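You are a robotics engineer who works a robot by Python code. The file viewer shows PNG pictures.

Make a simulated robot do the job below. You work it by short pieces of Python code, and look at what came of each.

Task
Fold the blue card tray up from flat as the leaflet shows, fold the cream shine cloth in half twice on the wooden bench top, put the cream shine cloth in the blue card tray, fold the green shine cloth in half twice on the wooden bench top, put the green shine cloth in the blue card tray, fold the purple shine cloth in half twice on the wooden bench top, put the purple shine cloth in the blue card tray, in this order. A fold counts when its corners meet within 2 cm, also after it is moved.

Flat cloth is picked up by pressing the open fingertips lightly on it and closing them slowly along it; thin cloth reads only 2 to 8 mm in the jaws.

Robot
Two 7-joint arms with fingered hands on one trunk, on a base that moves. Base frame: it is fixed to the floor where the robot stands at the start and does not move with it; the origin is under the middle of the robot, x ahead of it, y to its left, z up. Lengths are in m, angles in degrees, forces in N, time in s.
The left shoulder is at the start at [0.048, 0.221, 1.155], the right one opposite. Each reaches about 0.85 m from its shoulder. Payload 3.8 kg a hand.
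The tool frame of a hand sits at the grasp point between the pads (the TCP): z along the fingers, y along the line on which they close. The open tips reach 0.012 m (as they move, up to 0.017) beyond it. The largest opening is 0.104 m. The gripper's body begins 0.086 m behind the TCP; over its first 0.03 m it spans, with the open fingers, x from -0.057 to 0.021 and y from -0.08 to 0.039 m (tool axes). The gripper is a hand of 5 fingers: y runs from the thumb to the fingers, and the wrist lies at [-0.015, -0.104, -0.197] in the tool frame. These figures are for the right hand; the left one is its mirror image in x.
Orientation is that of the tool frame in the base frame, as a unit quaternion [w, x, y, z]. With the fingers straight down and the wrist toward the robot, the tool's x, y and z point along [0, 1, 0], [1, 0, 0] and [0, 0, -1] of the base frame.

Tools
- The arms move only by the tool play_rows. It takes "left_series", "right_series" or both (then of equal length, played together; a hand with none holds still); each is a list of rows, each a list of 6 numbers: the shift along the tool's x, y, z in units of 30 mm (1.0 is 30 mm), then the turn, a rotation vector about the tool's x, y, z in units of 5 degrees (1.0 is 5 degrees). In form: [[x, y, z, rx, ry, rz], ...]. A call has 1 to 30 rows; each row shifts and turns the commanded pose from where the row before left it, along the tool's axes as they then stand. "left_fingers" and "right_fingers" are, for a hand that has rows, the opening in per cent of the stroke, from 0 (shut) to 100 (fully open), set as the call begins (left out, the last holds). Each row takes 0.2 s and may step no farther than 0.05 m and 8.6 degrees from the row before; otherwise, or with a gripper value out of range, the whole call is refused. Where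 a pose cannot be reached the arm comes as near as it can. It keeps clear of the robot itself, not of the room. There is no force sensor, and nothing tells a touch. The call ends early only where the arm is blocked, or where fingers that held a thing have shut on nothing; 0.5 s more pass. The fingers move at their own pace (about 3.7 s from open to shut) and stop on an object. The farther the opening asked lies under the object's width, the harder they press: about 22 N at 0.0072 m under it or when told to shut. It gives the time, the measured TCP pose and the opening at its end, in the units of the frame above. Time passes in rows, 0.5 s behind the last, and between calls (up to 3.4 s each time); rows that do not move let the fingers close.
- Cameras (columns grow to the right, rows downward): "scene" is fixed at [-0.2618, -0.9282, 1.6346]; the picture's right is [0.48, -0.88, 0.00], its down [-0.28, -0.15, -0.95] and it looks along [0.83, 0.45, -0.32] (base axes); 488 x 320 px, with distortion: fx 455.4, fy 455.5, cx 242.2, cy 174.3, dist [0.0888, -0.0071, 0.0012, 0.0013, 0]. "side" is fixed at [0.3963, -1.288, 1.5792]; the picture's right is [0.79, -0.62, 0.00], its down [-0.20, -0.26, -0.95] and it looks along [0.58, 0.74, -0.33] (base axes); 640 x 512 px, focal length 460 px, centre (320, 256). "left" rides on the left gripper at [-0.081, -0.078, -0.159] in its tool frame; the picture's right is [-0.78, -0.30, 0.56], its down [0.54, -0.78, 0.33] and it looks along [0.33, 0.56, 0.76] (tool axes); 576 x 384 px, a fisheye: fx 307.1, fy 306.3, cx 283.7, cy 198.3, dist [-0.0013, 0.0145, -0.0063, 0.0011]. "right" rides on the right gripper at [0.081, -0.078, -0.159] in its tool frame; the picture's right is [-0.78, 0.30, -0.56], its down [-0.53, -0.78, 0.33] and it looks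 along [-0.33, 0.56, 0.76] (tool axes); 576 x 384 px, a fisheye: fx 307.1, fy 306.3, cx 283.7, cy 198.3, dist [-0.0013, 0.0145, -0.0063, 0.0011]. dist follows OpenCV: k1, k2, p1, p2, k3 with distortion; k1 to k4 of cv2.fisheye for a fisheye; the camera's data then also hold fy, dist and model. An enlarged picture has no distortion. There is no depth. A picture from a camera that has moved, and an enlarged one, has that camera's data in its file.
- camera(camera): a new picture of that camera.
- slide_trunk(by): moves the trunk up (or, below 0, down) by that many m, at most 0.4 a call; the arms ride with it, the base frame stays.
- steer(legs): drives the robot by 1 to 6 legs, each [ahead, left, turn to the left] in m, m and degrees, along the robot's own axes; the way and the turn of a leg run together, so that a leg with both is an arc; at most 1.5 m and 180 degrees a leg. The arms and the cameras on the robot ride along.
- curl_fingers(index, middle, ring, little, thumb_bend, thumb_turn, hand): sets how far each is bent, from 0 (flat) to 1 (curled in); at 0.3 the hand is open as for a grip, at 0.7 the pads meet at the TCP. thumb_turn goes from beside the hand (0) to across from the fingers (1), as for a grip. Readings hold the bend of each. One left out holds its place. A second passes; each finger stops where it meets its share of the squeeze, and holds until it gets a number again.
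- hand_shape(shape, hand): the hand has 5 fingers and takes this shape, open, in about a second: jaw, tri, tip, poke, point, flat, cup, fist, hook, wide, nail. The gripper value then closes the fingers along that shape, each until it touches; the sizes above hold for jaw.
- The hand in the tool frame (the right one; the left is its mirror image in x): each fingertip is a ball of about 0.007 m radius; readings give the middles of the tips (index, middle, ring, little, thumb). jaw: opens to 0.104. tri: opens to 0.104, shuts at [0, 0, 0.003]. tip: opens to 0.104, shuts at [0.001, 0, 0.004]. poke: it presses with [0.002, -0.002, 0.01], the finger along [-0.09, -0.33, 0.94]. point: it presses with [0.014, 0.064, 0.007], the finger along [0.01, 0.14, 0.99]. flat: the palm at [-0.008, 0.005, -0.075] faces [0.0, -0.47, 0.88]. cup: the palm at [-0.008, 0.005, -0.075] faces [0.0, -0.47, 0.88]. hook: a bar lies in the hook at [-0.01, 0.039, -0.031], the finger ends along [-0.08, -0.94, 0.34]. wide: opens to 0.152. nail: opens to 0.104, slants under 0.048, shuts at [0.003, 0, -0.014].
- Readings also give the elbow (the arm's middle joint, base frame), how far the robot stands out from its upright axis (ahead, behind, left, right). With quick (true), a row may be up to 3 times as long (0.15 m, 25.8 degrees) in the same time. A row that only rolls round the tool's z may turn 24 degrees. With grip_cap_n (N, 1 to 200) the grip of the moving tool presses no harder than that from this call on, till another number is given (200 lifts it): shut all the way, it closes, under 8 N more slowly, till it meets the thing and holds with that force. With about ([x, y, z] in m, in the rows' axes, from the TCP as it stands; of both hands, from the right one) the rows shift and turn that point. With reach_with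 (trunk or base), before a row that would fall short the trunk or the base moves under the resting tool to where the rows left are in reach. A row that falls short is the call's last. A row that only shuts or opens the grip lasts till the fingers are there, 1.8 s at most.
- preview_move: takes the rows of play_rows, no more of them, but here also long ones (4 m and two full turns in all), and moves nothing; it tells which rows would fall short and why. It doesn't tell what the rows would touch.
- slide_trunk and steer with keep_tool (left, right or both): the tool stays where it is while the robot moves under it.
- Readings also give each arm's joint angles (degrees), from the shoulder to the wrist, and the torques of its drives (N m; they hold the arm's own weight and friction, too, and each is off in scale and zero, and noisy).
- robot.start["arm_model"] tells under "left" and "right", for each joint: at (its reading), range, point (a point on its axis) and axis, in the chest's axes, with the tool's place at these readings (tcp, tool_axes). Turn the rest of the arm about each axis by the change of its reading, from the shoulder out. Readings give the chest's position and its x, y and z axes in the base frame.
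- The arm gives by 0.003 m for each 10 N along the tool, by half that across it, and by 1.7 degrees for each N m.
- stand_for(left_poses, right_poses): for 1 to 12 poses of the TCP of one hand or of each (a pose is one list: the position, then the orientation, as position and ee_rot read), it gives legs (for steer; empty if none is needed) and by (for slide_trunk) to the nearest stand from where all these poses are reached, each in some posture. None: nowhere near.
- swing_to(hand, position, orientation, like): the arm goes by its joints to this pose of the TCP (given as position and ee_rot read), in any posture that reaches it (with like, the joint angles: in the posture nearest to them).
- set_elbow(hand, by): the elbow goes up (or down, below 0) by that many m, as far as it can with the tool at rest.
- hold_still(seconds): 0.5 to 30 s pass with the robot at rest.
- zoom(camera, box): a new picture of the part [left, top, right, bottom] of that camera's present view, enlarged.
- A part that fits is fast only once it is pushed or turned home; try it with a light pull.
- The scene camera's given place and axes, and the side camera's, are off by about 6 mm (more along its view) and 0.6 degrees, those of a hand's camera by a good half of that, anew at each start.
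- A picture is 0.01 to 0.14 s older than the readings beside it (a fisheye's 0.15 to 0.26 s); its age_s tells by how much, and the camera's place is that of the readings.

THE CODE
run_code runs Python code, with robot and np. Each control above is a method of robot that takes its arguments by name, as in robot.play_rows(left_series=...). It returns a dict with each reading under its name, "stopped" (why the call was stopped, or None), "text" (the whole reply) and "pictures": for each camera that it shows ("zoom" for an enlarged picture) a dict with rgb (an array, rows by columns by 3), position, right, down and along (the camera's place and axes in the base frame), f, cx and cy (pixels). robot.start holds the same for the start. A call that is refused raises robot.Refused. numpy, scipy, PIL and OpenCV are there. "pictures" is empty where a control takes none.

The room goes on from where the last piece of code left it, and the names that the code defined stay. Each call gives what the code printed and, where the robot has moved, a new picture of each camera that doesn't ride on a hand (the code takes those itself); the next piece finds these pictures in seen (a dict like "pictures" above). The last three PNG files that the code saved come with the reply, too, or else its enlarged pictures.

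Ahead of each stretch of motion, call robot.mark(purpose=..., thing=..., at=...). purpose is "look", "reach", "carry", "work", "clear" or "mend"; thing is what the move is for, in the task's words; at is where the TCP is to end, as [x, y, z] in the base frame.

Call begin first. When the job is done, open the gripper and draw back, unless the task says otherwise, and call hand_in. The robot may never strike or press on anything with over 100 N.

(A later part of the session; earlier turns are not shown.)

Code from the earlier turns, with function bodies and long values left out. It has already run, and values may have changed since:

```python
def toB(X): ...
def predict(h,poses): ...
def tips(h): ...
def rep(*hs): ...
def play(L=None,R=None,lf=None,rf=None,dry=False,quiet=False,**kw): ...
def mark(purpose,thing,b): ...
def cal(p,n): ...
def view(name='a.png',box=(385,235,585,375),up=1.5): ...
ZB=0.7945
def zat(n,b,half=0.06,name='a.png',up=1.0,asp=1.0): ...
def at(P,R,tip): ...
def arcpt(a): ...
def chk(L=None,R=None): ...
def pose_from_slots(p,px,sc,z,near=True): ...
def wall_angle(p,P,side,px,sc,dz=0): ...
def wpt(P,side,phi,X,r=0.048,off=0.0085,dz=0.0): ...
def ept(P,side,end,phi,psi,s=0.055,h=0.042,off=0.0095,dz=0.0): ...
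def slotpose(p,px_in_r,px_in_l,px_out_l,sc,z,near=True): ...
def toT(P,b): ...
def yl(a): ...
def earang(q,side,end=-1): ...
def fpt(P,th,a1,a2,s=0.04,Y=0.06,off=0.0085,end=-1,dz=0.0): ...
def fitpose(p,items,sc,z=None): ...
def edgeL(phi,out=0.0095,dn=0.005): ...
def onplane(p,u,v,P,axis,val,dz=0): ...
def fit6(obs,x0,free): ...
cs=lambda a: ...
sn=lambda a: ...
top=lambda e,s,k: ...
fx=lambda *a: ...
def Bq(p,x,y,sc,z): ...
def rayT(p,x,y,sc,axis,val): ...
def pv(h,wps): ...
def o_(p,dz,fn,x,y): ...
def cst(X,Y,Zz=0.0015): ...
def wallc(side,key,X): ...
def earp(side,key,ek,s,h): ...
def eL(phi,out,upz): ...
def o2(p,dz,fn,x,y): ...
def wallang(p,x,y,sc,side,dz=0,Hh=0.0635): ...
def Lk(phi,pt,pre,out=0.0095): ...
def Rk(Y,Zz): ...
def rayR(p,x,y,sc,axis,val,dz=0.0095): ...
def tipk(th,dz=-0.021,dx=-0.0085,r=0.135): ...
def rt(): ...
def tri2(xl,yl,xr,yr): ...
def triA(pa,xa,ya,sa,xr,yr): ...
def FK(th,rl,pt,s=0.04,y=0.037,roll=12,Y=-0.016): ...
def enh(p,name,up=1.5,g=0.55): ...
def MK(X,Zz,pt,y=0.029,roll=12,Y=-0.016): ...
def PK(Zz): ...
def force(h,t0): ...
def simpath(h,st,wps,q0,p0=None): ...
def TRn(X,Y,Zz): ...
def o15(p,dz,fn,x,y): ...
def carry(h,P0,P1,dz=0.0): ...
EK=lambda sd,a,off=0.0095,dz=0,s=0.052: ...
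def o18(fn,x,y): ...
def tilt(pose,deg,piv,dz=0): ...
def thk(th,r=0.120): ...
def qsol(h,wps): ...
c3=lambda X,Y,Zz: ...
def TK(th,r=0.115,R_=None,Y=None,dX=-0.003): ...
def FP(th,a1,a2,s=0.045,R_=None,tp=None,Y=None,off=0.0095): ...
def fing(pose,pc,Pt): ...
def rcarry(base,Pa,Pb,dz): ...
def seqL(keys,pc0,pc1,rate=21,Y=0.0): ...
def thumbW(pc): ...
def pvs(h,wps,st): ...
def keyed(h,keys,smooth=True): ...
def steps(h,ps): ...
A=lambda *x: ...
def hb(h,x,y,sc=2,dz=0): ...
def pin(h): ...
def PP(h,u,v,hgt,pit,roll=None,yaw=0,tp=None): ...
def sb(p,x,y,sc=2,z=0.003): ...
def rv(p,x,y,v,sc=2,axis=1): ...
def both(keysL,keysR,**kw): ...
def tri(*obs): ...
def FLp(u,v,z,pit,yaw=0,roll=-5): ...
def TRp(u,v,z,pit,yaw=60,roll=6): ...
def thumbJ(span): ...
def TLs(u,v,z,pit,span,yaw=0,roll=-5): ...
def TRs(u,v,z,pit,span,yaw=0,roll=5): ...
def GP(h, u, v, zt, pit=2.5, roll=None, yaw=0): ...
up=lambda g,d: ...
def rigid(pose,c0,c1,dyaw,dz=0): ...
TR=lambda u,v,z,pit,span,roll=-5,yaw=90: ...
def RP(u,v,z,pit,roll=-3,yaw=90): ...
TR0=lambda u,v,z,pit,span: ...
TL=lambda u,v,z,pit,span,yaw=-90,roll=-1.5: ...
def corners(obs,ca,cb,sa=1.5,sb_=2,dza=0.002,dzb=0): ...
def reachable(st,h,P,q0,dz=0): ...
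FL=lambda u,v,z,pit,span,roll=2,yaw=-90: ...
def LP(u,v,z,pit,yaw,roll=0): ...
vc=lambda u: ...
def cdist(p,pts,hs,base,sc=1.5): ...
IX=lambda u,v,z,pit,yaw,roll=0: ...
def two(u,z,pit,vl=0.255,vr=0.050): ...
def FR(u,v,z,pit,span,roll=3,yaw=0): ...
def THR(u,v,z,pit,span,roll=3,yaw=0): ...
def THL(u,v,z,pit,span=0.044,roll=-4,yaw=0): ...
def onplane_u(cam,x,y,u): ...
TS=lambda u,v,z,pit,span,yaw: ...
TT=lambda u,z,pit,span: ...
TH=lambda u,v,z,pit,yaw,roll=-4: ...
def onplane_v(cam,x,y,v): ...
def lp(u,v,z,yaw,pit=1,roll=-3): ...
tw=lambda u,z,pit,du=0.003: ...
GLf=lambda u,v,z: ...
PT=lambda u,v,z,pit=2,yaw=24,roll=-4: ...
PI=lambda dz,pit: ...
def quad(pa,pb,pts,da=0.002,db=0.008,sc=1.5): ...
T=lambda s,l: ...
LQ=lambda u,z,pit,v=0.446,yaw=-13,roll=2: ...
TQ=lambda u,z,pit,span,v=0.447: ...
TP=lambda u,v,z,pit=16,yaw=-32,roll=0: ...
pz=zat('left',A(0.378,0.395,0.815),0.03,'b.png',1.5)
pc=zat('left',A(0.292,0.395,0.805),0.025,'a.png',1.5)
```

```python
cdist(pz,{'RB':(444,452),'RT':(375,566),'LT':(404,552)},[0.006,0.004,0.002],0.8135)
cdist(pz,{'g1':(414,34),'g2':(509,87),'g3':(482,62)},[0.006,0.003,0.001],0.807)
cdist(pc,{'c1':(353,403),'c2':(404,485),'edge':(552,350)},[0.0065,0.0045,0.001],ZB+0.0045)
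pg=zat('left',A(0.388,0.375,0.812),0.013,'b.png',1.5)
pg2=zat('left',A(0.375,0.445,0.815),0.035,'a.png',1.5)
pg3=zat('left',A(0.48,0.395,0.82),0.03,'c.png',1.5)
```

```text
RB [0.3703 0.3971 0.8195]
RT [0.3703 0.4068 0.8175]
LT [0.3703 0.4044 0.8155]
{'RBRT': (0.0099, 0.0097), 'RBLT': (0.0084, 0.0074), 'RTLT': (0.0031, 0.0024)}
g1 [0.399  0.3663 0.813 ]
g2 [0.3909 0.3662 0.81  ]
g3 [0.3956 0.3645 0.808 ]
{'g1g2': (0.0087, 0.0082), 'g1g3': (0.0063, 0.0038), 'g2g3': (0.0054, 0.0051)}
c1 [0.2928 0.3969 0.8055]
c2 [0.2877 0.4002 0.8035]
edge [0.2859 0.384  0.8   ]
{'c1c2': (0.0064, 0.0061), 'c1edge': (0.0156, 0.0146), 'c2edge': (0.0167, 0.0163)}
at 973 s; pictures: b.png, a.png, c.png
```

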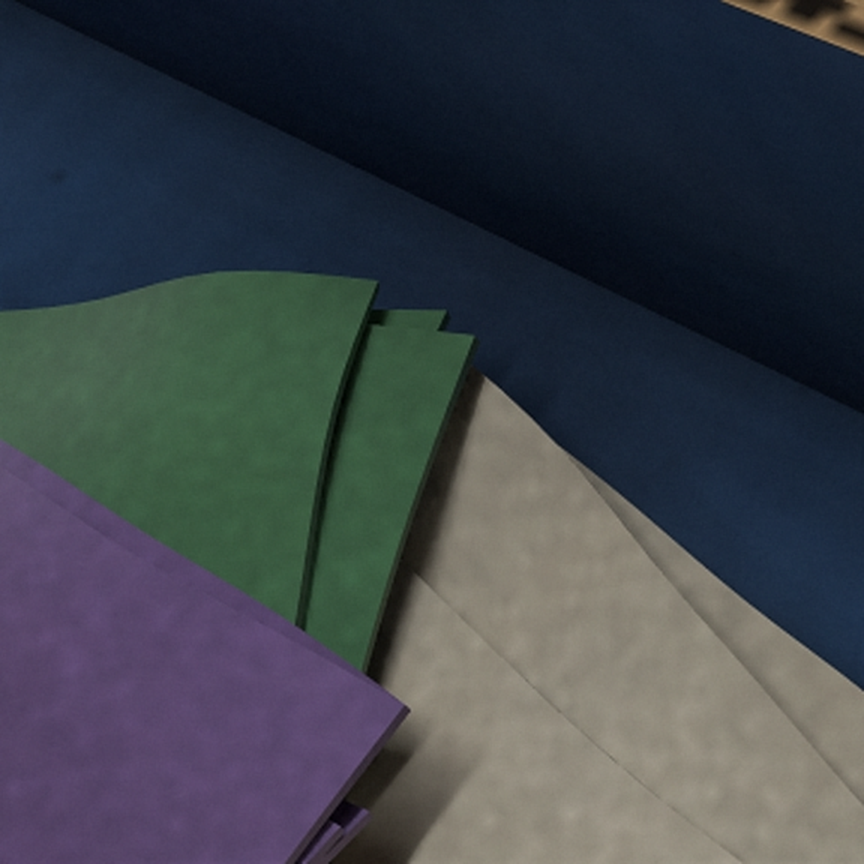

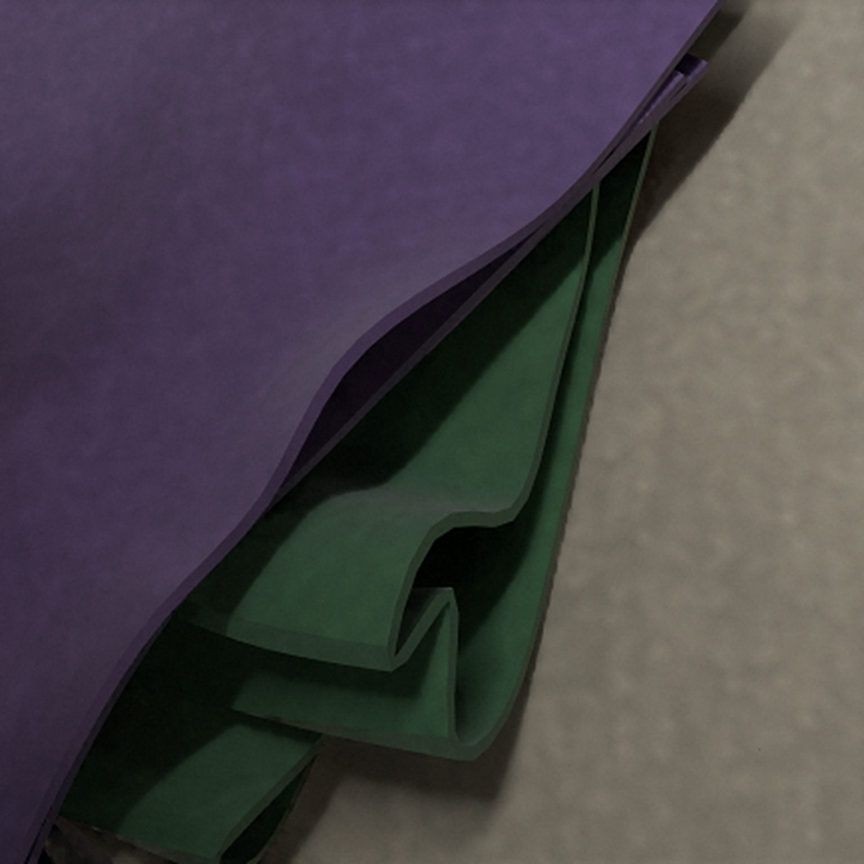

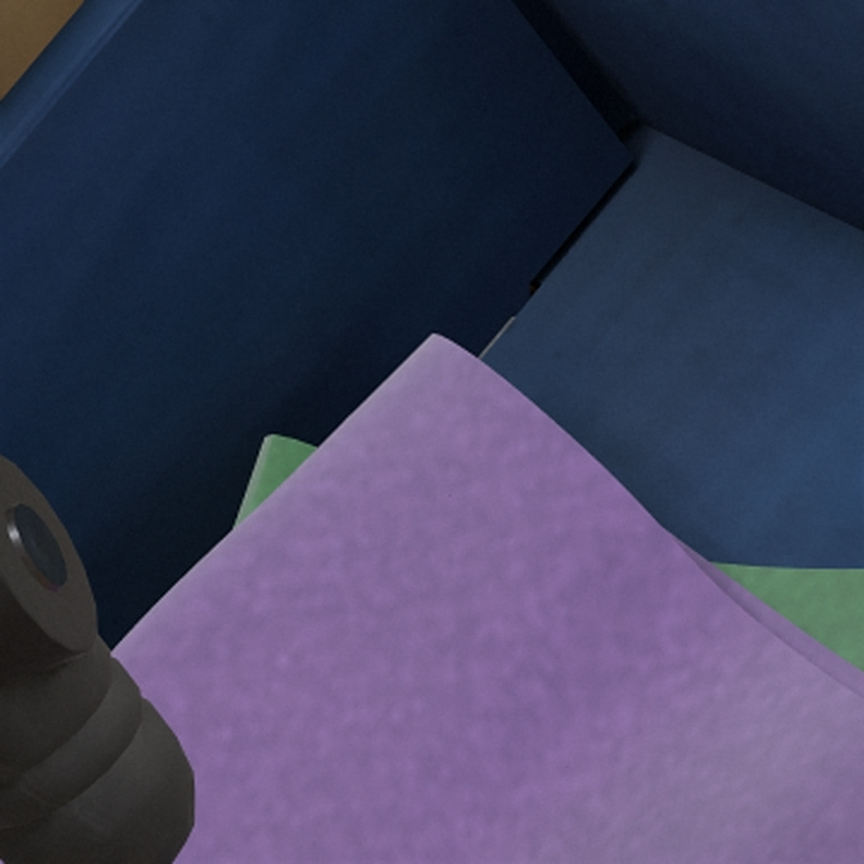

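```python
camL=np.array([-0.081,-0.078,-0.159])
print('cam now',toB(pg['position']).round(3))
for pose in (GP('left',0.17,0.40,0.88,0,3,0),GP('left',0.15,0.40,0.88,8,3,0),GP('left',0.13,0.40,0.875,8,3,-8)):
    c=pose[0]+pose[1]@camL; d=A(0.39,0.37,0.808)-c
    t=(0.283-c[0])/d[0]
    print(pose[0].round(3),c.round(3),'elev',np.degrees(np.arctan2(-d[2],np.hypot(d[0],d[1]))).round(1),'z at wall',(c+t*d).round(3))
end=GP('left',0.15,0.38,0.88,8,3,0)
keys=[(4,GP('left',0.30,0.43,0.905,12,2,-18)),(10,end)]
Lp=keyed('left',keys);print(steps('left',Lp));print(chk(L=Lp))
```

```text
cam now [0.242 0.438 1.036]
[0.17  0.4   0.884] [0.092 0.311 1.038] elev 37.1 z at wall [0.283 0.349 0.891]
[0.15  0.4   0.884] [0.051 0.311 1.026] elev 32.3 z at wall [0.283 0.351 0.877]
[0.13  0.4   0.878] [0.02  0.325 1.021] elev 29.7 z at wall [0.283 0.357 0.869]
(np.float64(0.0335), np.float64(3.9))
 chk left err 0.0001 (0.003, 'elb', 'upper') [ 15.  90. -44. 136.  15. -53.  82.] [-0.168  0.618  1.202]
 armarm (0.272, 'sh', 'sh')
False
at 973 s; pictures: none, as the robot has not moved
```

```python
for u,v,z,pit,yaw in ((0.28,0.41,0.882,16,-30),(0.26,0.40,0.882,16,-35),(0.25,0.38,0.882,16,-40),(0.28,0.40,0.882,22,-35),(0.22,0.30,0.882,10,-25),(0.18,0.25,0.88,5,-15),(0.17,0.22,0.88,3,-8),(0.2,0.2,0.88,3,-10)):
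    pose=GP('left',u,v,z,pit,0,yaw)
    c=pose[0]+pose[1]@camL; d=A(0.39,0.37,0.808)-c
    t=(0.283-c[0])/d[0]
    print((u,v,z,pit,yaw),c.round(3),'elev',np.degrees(np.arctan2(-d[2],np.hypot(d[0],d[1]))).round(1),'at wall',(c+t*d).round(3))
    chk(L=keyed('left',[(10,pose)]))
```

```text
(0.28, 0.41, 0.882, 16, -30) [0.137 0.399 1.017] elev 39.3 at wall [0.283 0.382 0.896]
 chk left err 0.0 (0.016, 'elb', 'upper') [ 25.  77. -40.  99.  86. -21. -15.] [-0.143  0.603  1.146]
 armarm (0.272, 'sh', 'sh')
(0.26, 0.4, 0.882, 16, -35) [0.116 0.402 1.017] elev 37.2 at wall [0.283 0.382 0.89 ]
 chk left err 0.0 (0.012, 'elb', 'upper') [ 21.  79. -38. 102.  97. -21. -27.] [-0.15   0.607  1.155]
 armarm (0.272, 'sh', 'sh')
(0.25, 0.38, 0.882, 16, -40) [0.107 0.394 1.017] elev 36.3 at wall [0.283 0.379 0.887]
 chk left err 0.0 (0.013, 'elb', 'upper') [ 20.  78. -37. 103. 101. -23. -34.] [-0.15   0.606  1.15 ]
 armarm (0.272, 'sh', 'sh')
(0.28, 0.4, 0.882, 22, -35) [0.126 0.409 1.004] elev 36.2 at wall [0.283 0.386 0.887]
 chk left err 0.0 (0.016, 'elb', 'upper') [ 16.  74. -32.  98. 108. -19. -42.] [-0.151  0.601  1.131]
 armarm (0.272, 'sh', 'sh')
(0.22, 0.3, 0.882, 10, -25) [0.091 0.271 1.029] elev 35.0 at wall [0.283 0.334 0.887]
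 chk left err 0.0 (0.024, 'elb', 'upper') [ 25.  71. -43. 120.  38. -40.  36.] [-0.135  0.592  1.121]
 armarm (0.272, 'sh', 'sh')
(0.18, 0.25, 0.88, 5, -15) [0.071 0.195 1.035] elev 32.0 at wall [0.283 0.312 0.884]
 chk left err 0.0001 (0.03, 'elb', 'upper') [ 27.  62. -47. 128.  25. -62.  53.] [-0.118  0.568  1.083]
 armarm (0.213, 'cam', 'cam')
(0.17, 0.22, 0.88, 3, -8) [0.073 0.152 1.038] elev 30.9 at wall [0.283 0.296 0.886]
 chk left err 0.0001 (0.034, 'elb', 'upper') [ 30.  53. -51. 128.  19. -75.  60.] [-0.098  0.54   1.055]
 armarm (0.169, 'cam', 'cam')
(0.2, 0.2, 0.88, 3, -10) [0.101 0.135 1.038] elev 31.7 at wall [0.283 0.283 0.893]
 chk left err 0.0001 (0.041, 'elb', 'upper') [ 35.  48. -52. 121.  21. -74.  56.] [-0.077  0.517  1.046]
 armarm (0.16, 'cam', 'cam')
at 973 s; pictures: none, as the robot has not moved
```

```python
mid=GP('left',0.30,0.385,0.893,20,0,-35)
endL=GP('left',0.19,0.19,0.905,6,0,-14)
Lp=keyed('left',[(6,mid),(16,endL)]);print(steps('left',Lp));ok=chk(L=Lp)
qs,em,w,el=predict('left',Lp[:6]);print(w)
if ok and w[0]>0.02:
    mark('clear','purple shine cloth',endL[0])
    r=play(L=Lp[:6],lf=35)
    print(tips('left'))
    pg=zat('left',A(0.388,0.385,0.81),0.022,'b.png',1.5)
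    pw=zat('left',A(0.39,0.44,0.82),0.15,'c.png',1.5)
```

```text
(np.float64(0.0282), np.float64(3.5))
 chk left err 0.0001 (0.02, 'elb', 'upper') [ 28.  45. -44. 126.  19. -76.  49.] [-0.094  0.51   1.026]
 armarm (0.154, 'cam', 'cam')
(0.024, 'elb', 'upper')
left p [0.3001 0.3856 0.8957] err mm [ 0.1  0.6 -0.8] rot [-0.1  0.1 -0. ] gap 0.0515 q [26.7, 71.0, -38.3, 95.7, 96.2, -23.8, -30.0] elb [-0.13   0.592  1.124] (0.024, 'elb', 'upper')
[[0.3234 0.3623 0.9043]
 [0.3338 0.376  0.9032]
 [0.3423 0.3901 0.9073]
 [0.3488 0.4029 0.9193]
 [0.275  0.4036 0.8816]]
at 975 s; pictures: scene, side, b.png, c.png
```

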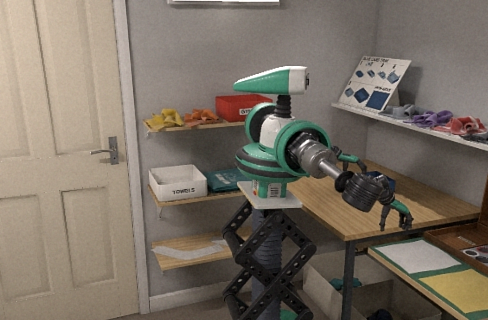

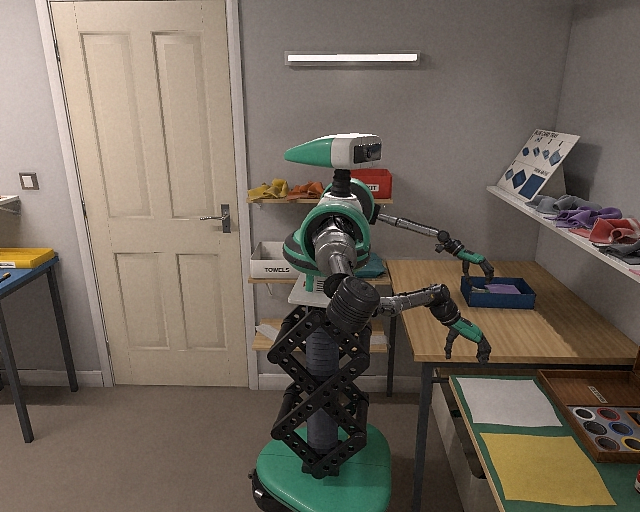

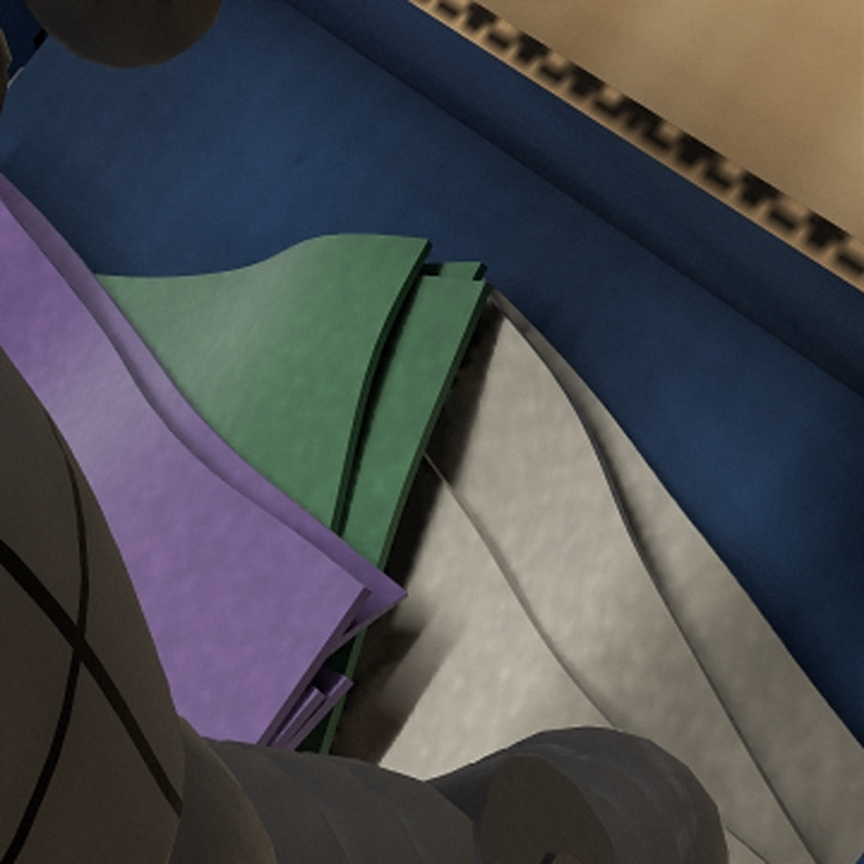

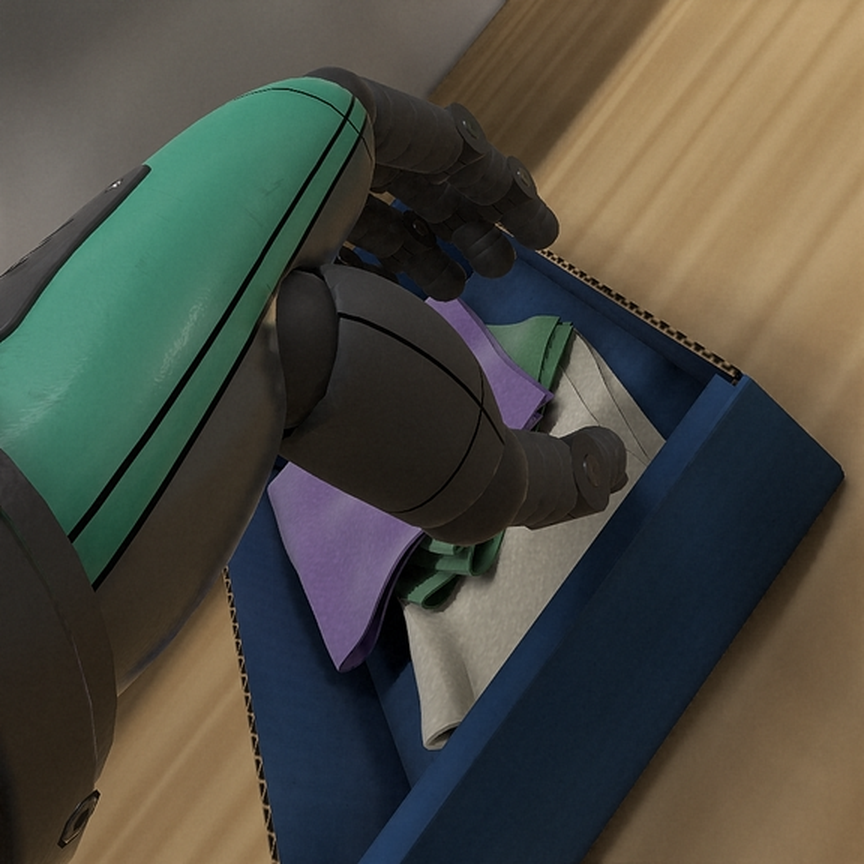

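```python
cdist(pg,{'RB':(368,589),'RT':(320,686),'LT':(350,680),'LB':(406,593)},[0.006,0.004,0.002,0.0],0.8135)
pg1=zat('left',A(0.392,0.378,0.808),0.012,'b.png',1.5)
r=both([(4,GP('left',0.25,0.31,0.908,12,0,-26)),(10,endL)],None,lf=70)
rep()
view('a.png',(455,255,545,320),1.5)
view('c.png',(380,110,640,400),1.5)
```

```text
RB [0.3712 0.4002 0.8195]
RT [0.3713 0.4096 0.8175]
LT [0.3707 0.4076 0.8155]
LB [0.3734 0.3986 0.8135]
{'RBRT': (0.0096, 0.0094), 'RBLT': (0.0084, 0.0074), 'RBLB': (0.0066, 0.0027), 'RTLT': (0.0029, 0.002), 'RTLB': (0.0119, 0.0112), 'LTLB': (0.0097, 0.0094)}
(np.float64(0.0278), np.float64(3.6))
 chk left err 0.0001 (0.021, 'elb', 'upper') [ 32.  48. -48. 126.  20. -75.  52.] [-0.084  0.519  1.041]
 armarm (0.153, 'cam', 'cam')
left p [0.1897 0.1908 0.9072] err mm [-0.3  0.8 -1.3] rot [ 0.1  0.1 -0.2] gap 0.1076 q [31.0, 47.4, -47.0, 126.4, 20.1, -74.7, 51.1] elb [-0.088  0.519  1.038] (0.111, 'elb', 'upper')
left p [0.1897 0.1908 0.9072] err mm [-0.3  0.8 -1.3] rot [ 0.1  0.1 -0.2] gap 0.1076 q [31.0, 47.4, -47.0, 126.4, 20.1, -74.7, 51.1] elb [-0.088  0.519  1.038] (0.111, 'elb', 'upper')
right p [ 0.1102 -0.14    0.8857] err mm [ 0.2 -0.   0. ] rot [0.2 0.1 0.1] gap 0.0723 q [46.4, 76.5, -67.8, 131.9, 34.2, -55.6, 63.7] elb [-0.221 -0.393  1.157] (0.202, 'palm2', 'bench')
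at 978 s; pictures: scene, side, b.png, a.png, c.png
```

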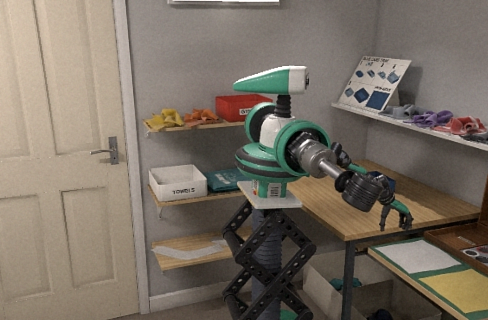

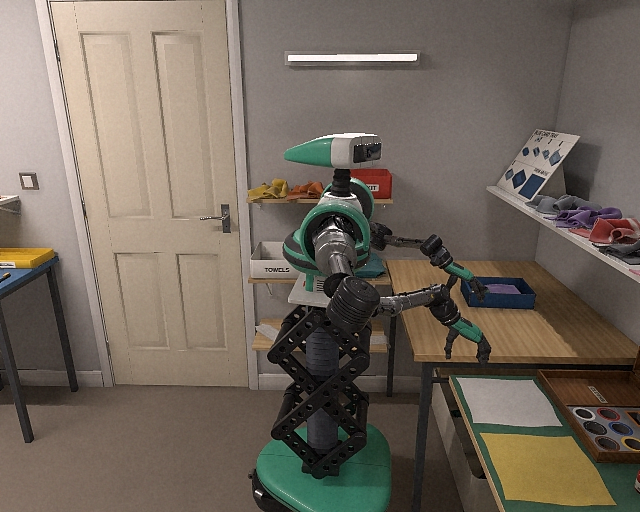

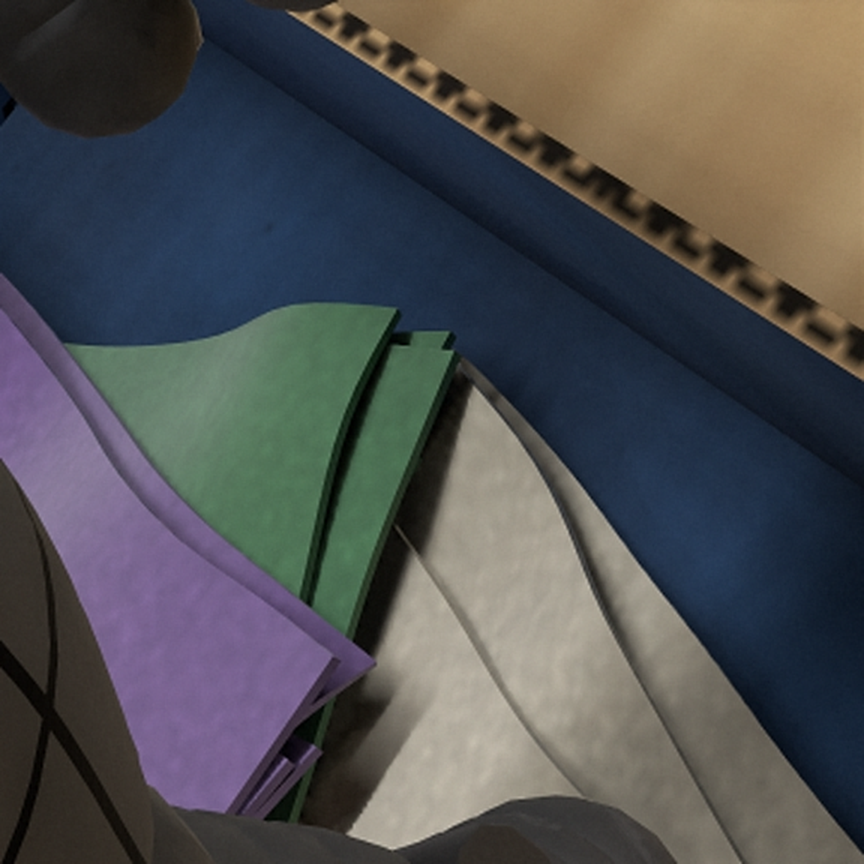

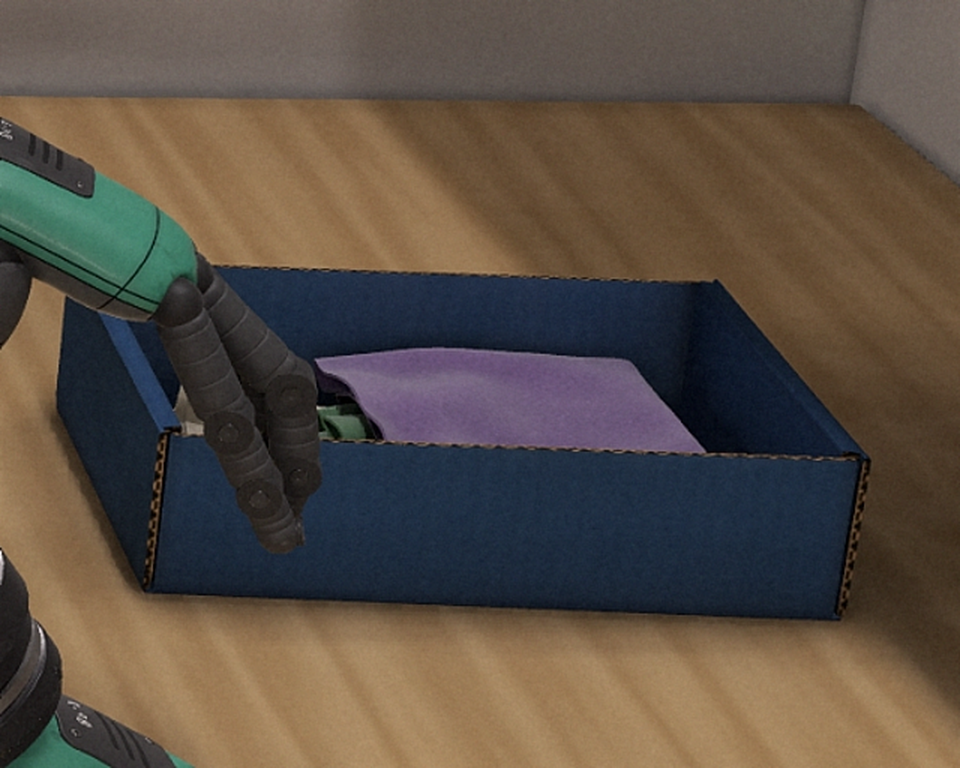

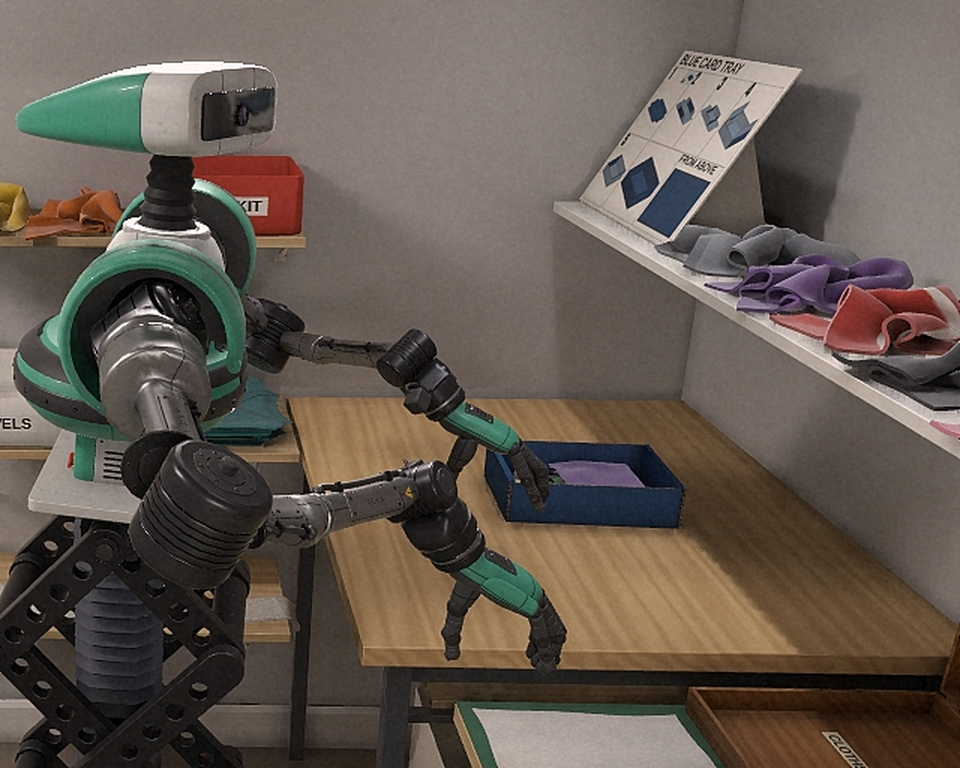

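```python
from PIL import Image
rows=[]
for n,fn in (('side','a.png'),('scene','b.png')):
    a0=robot.start['pictures'][n]['rgb']; a1=robot.camera(camera=n)['pictures'][n]['rgb']
    Image.fromarray(np.hstack([a0,a1]).astype('uint8')).save(fn)
print(tips('left').round(3))
```

```text
[[0.246 0.17  0.911]
 [0.251 0.188 0.911]
 [0.254 0.204 0.914]
 [0.255 0.22  0.933]
 [0.133 0.206 0.9  ]]
at 978 s; pictures: a.png, b.png
```

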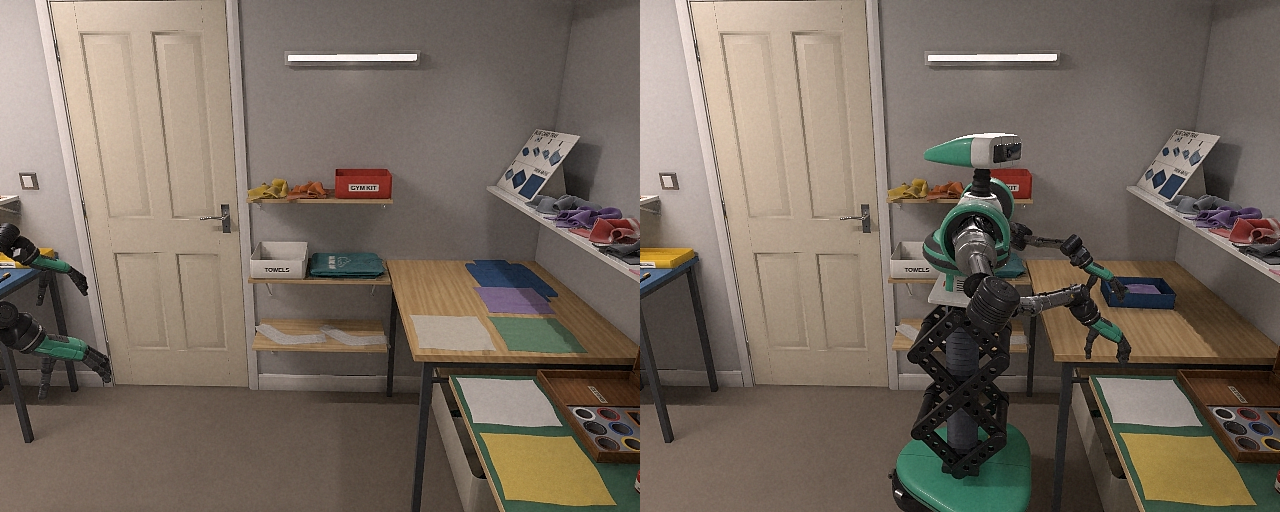

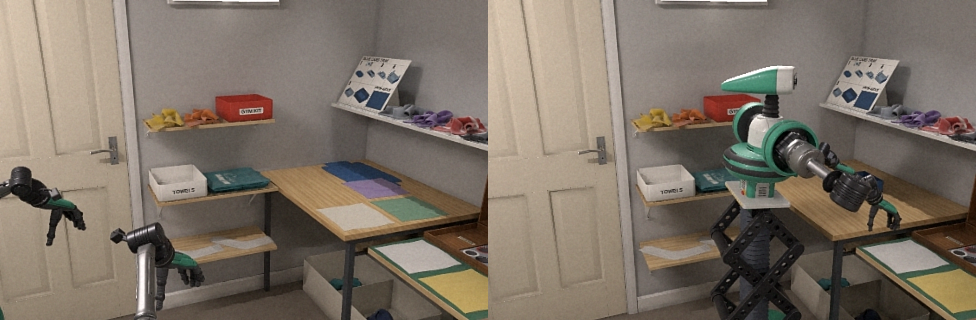

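Request:
hand_in()

```text
Handed in.
```

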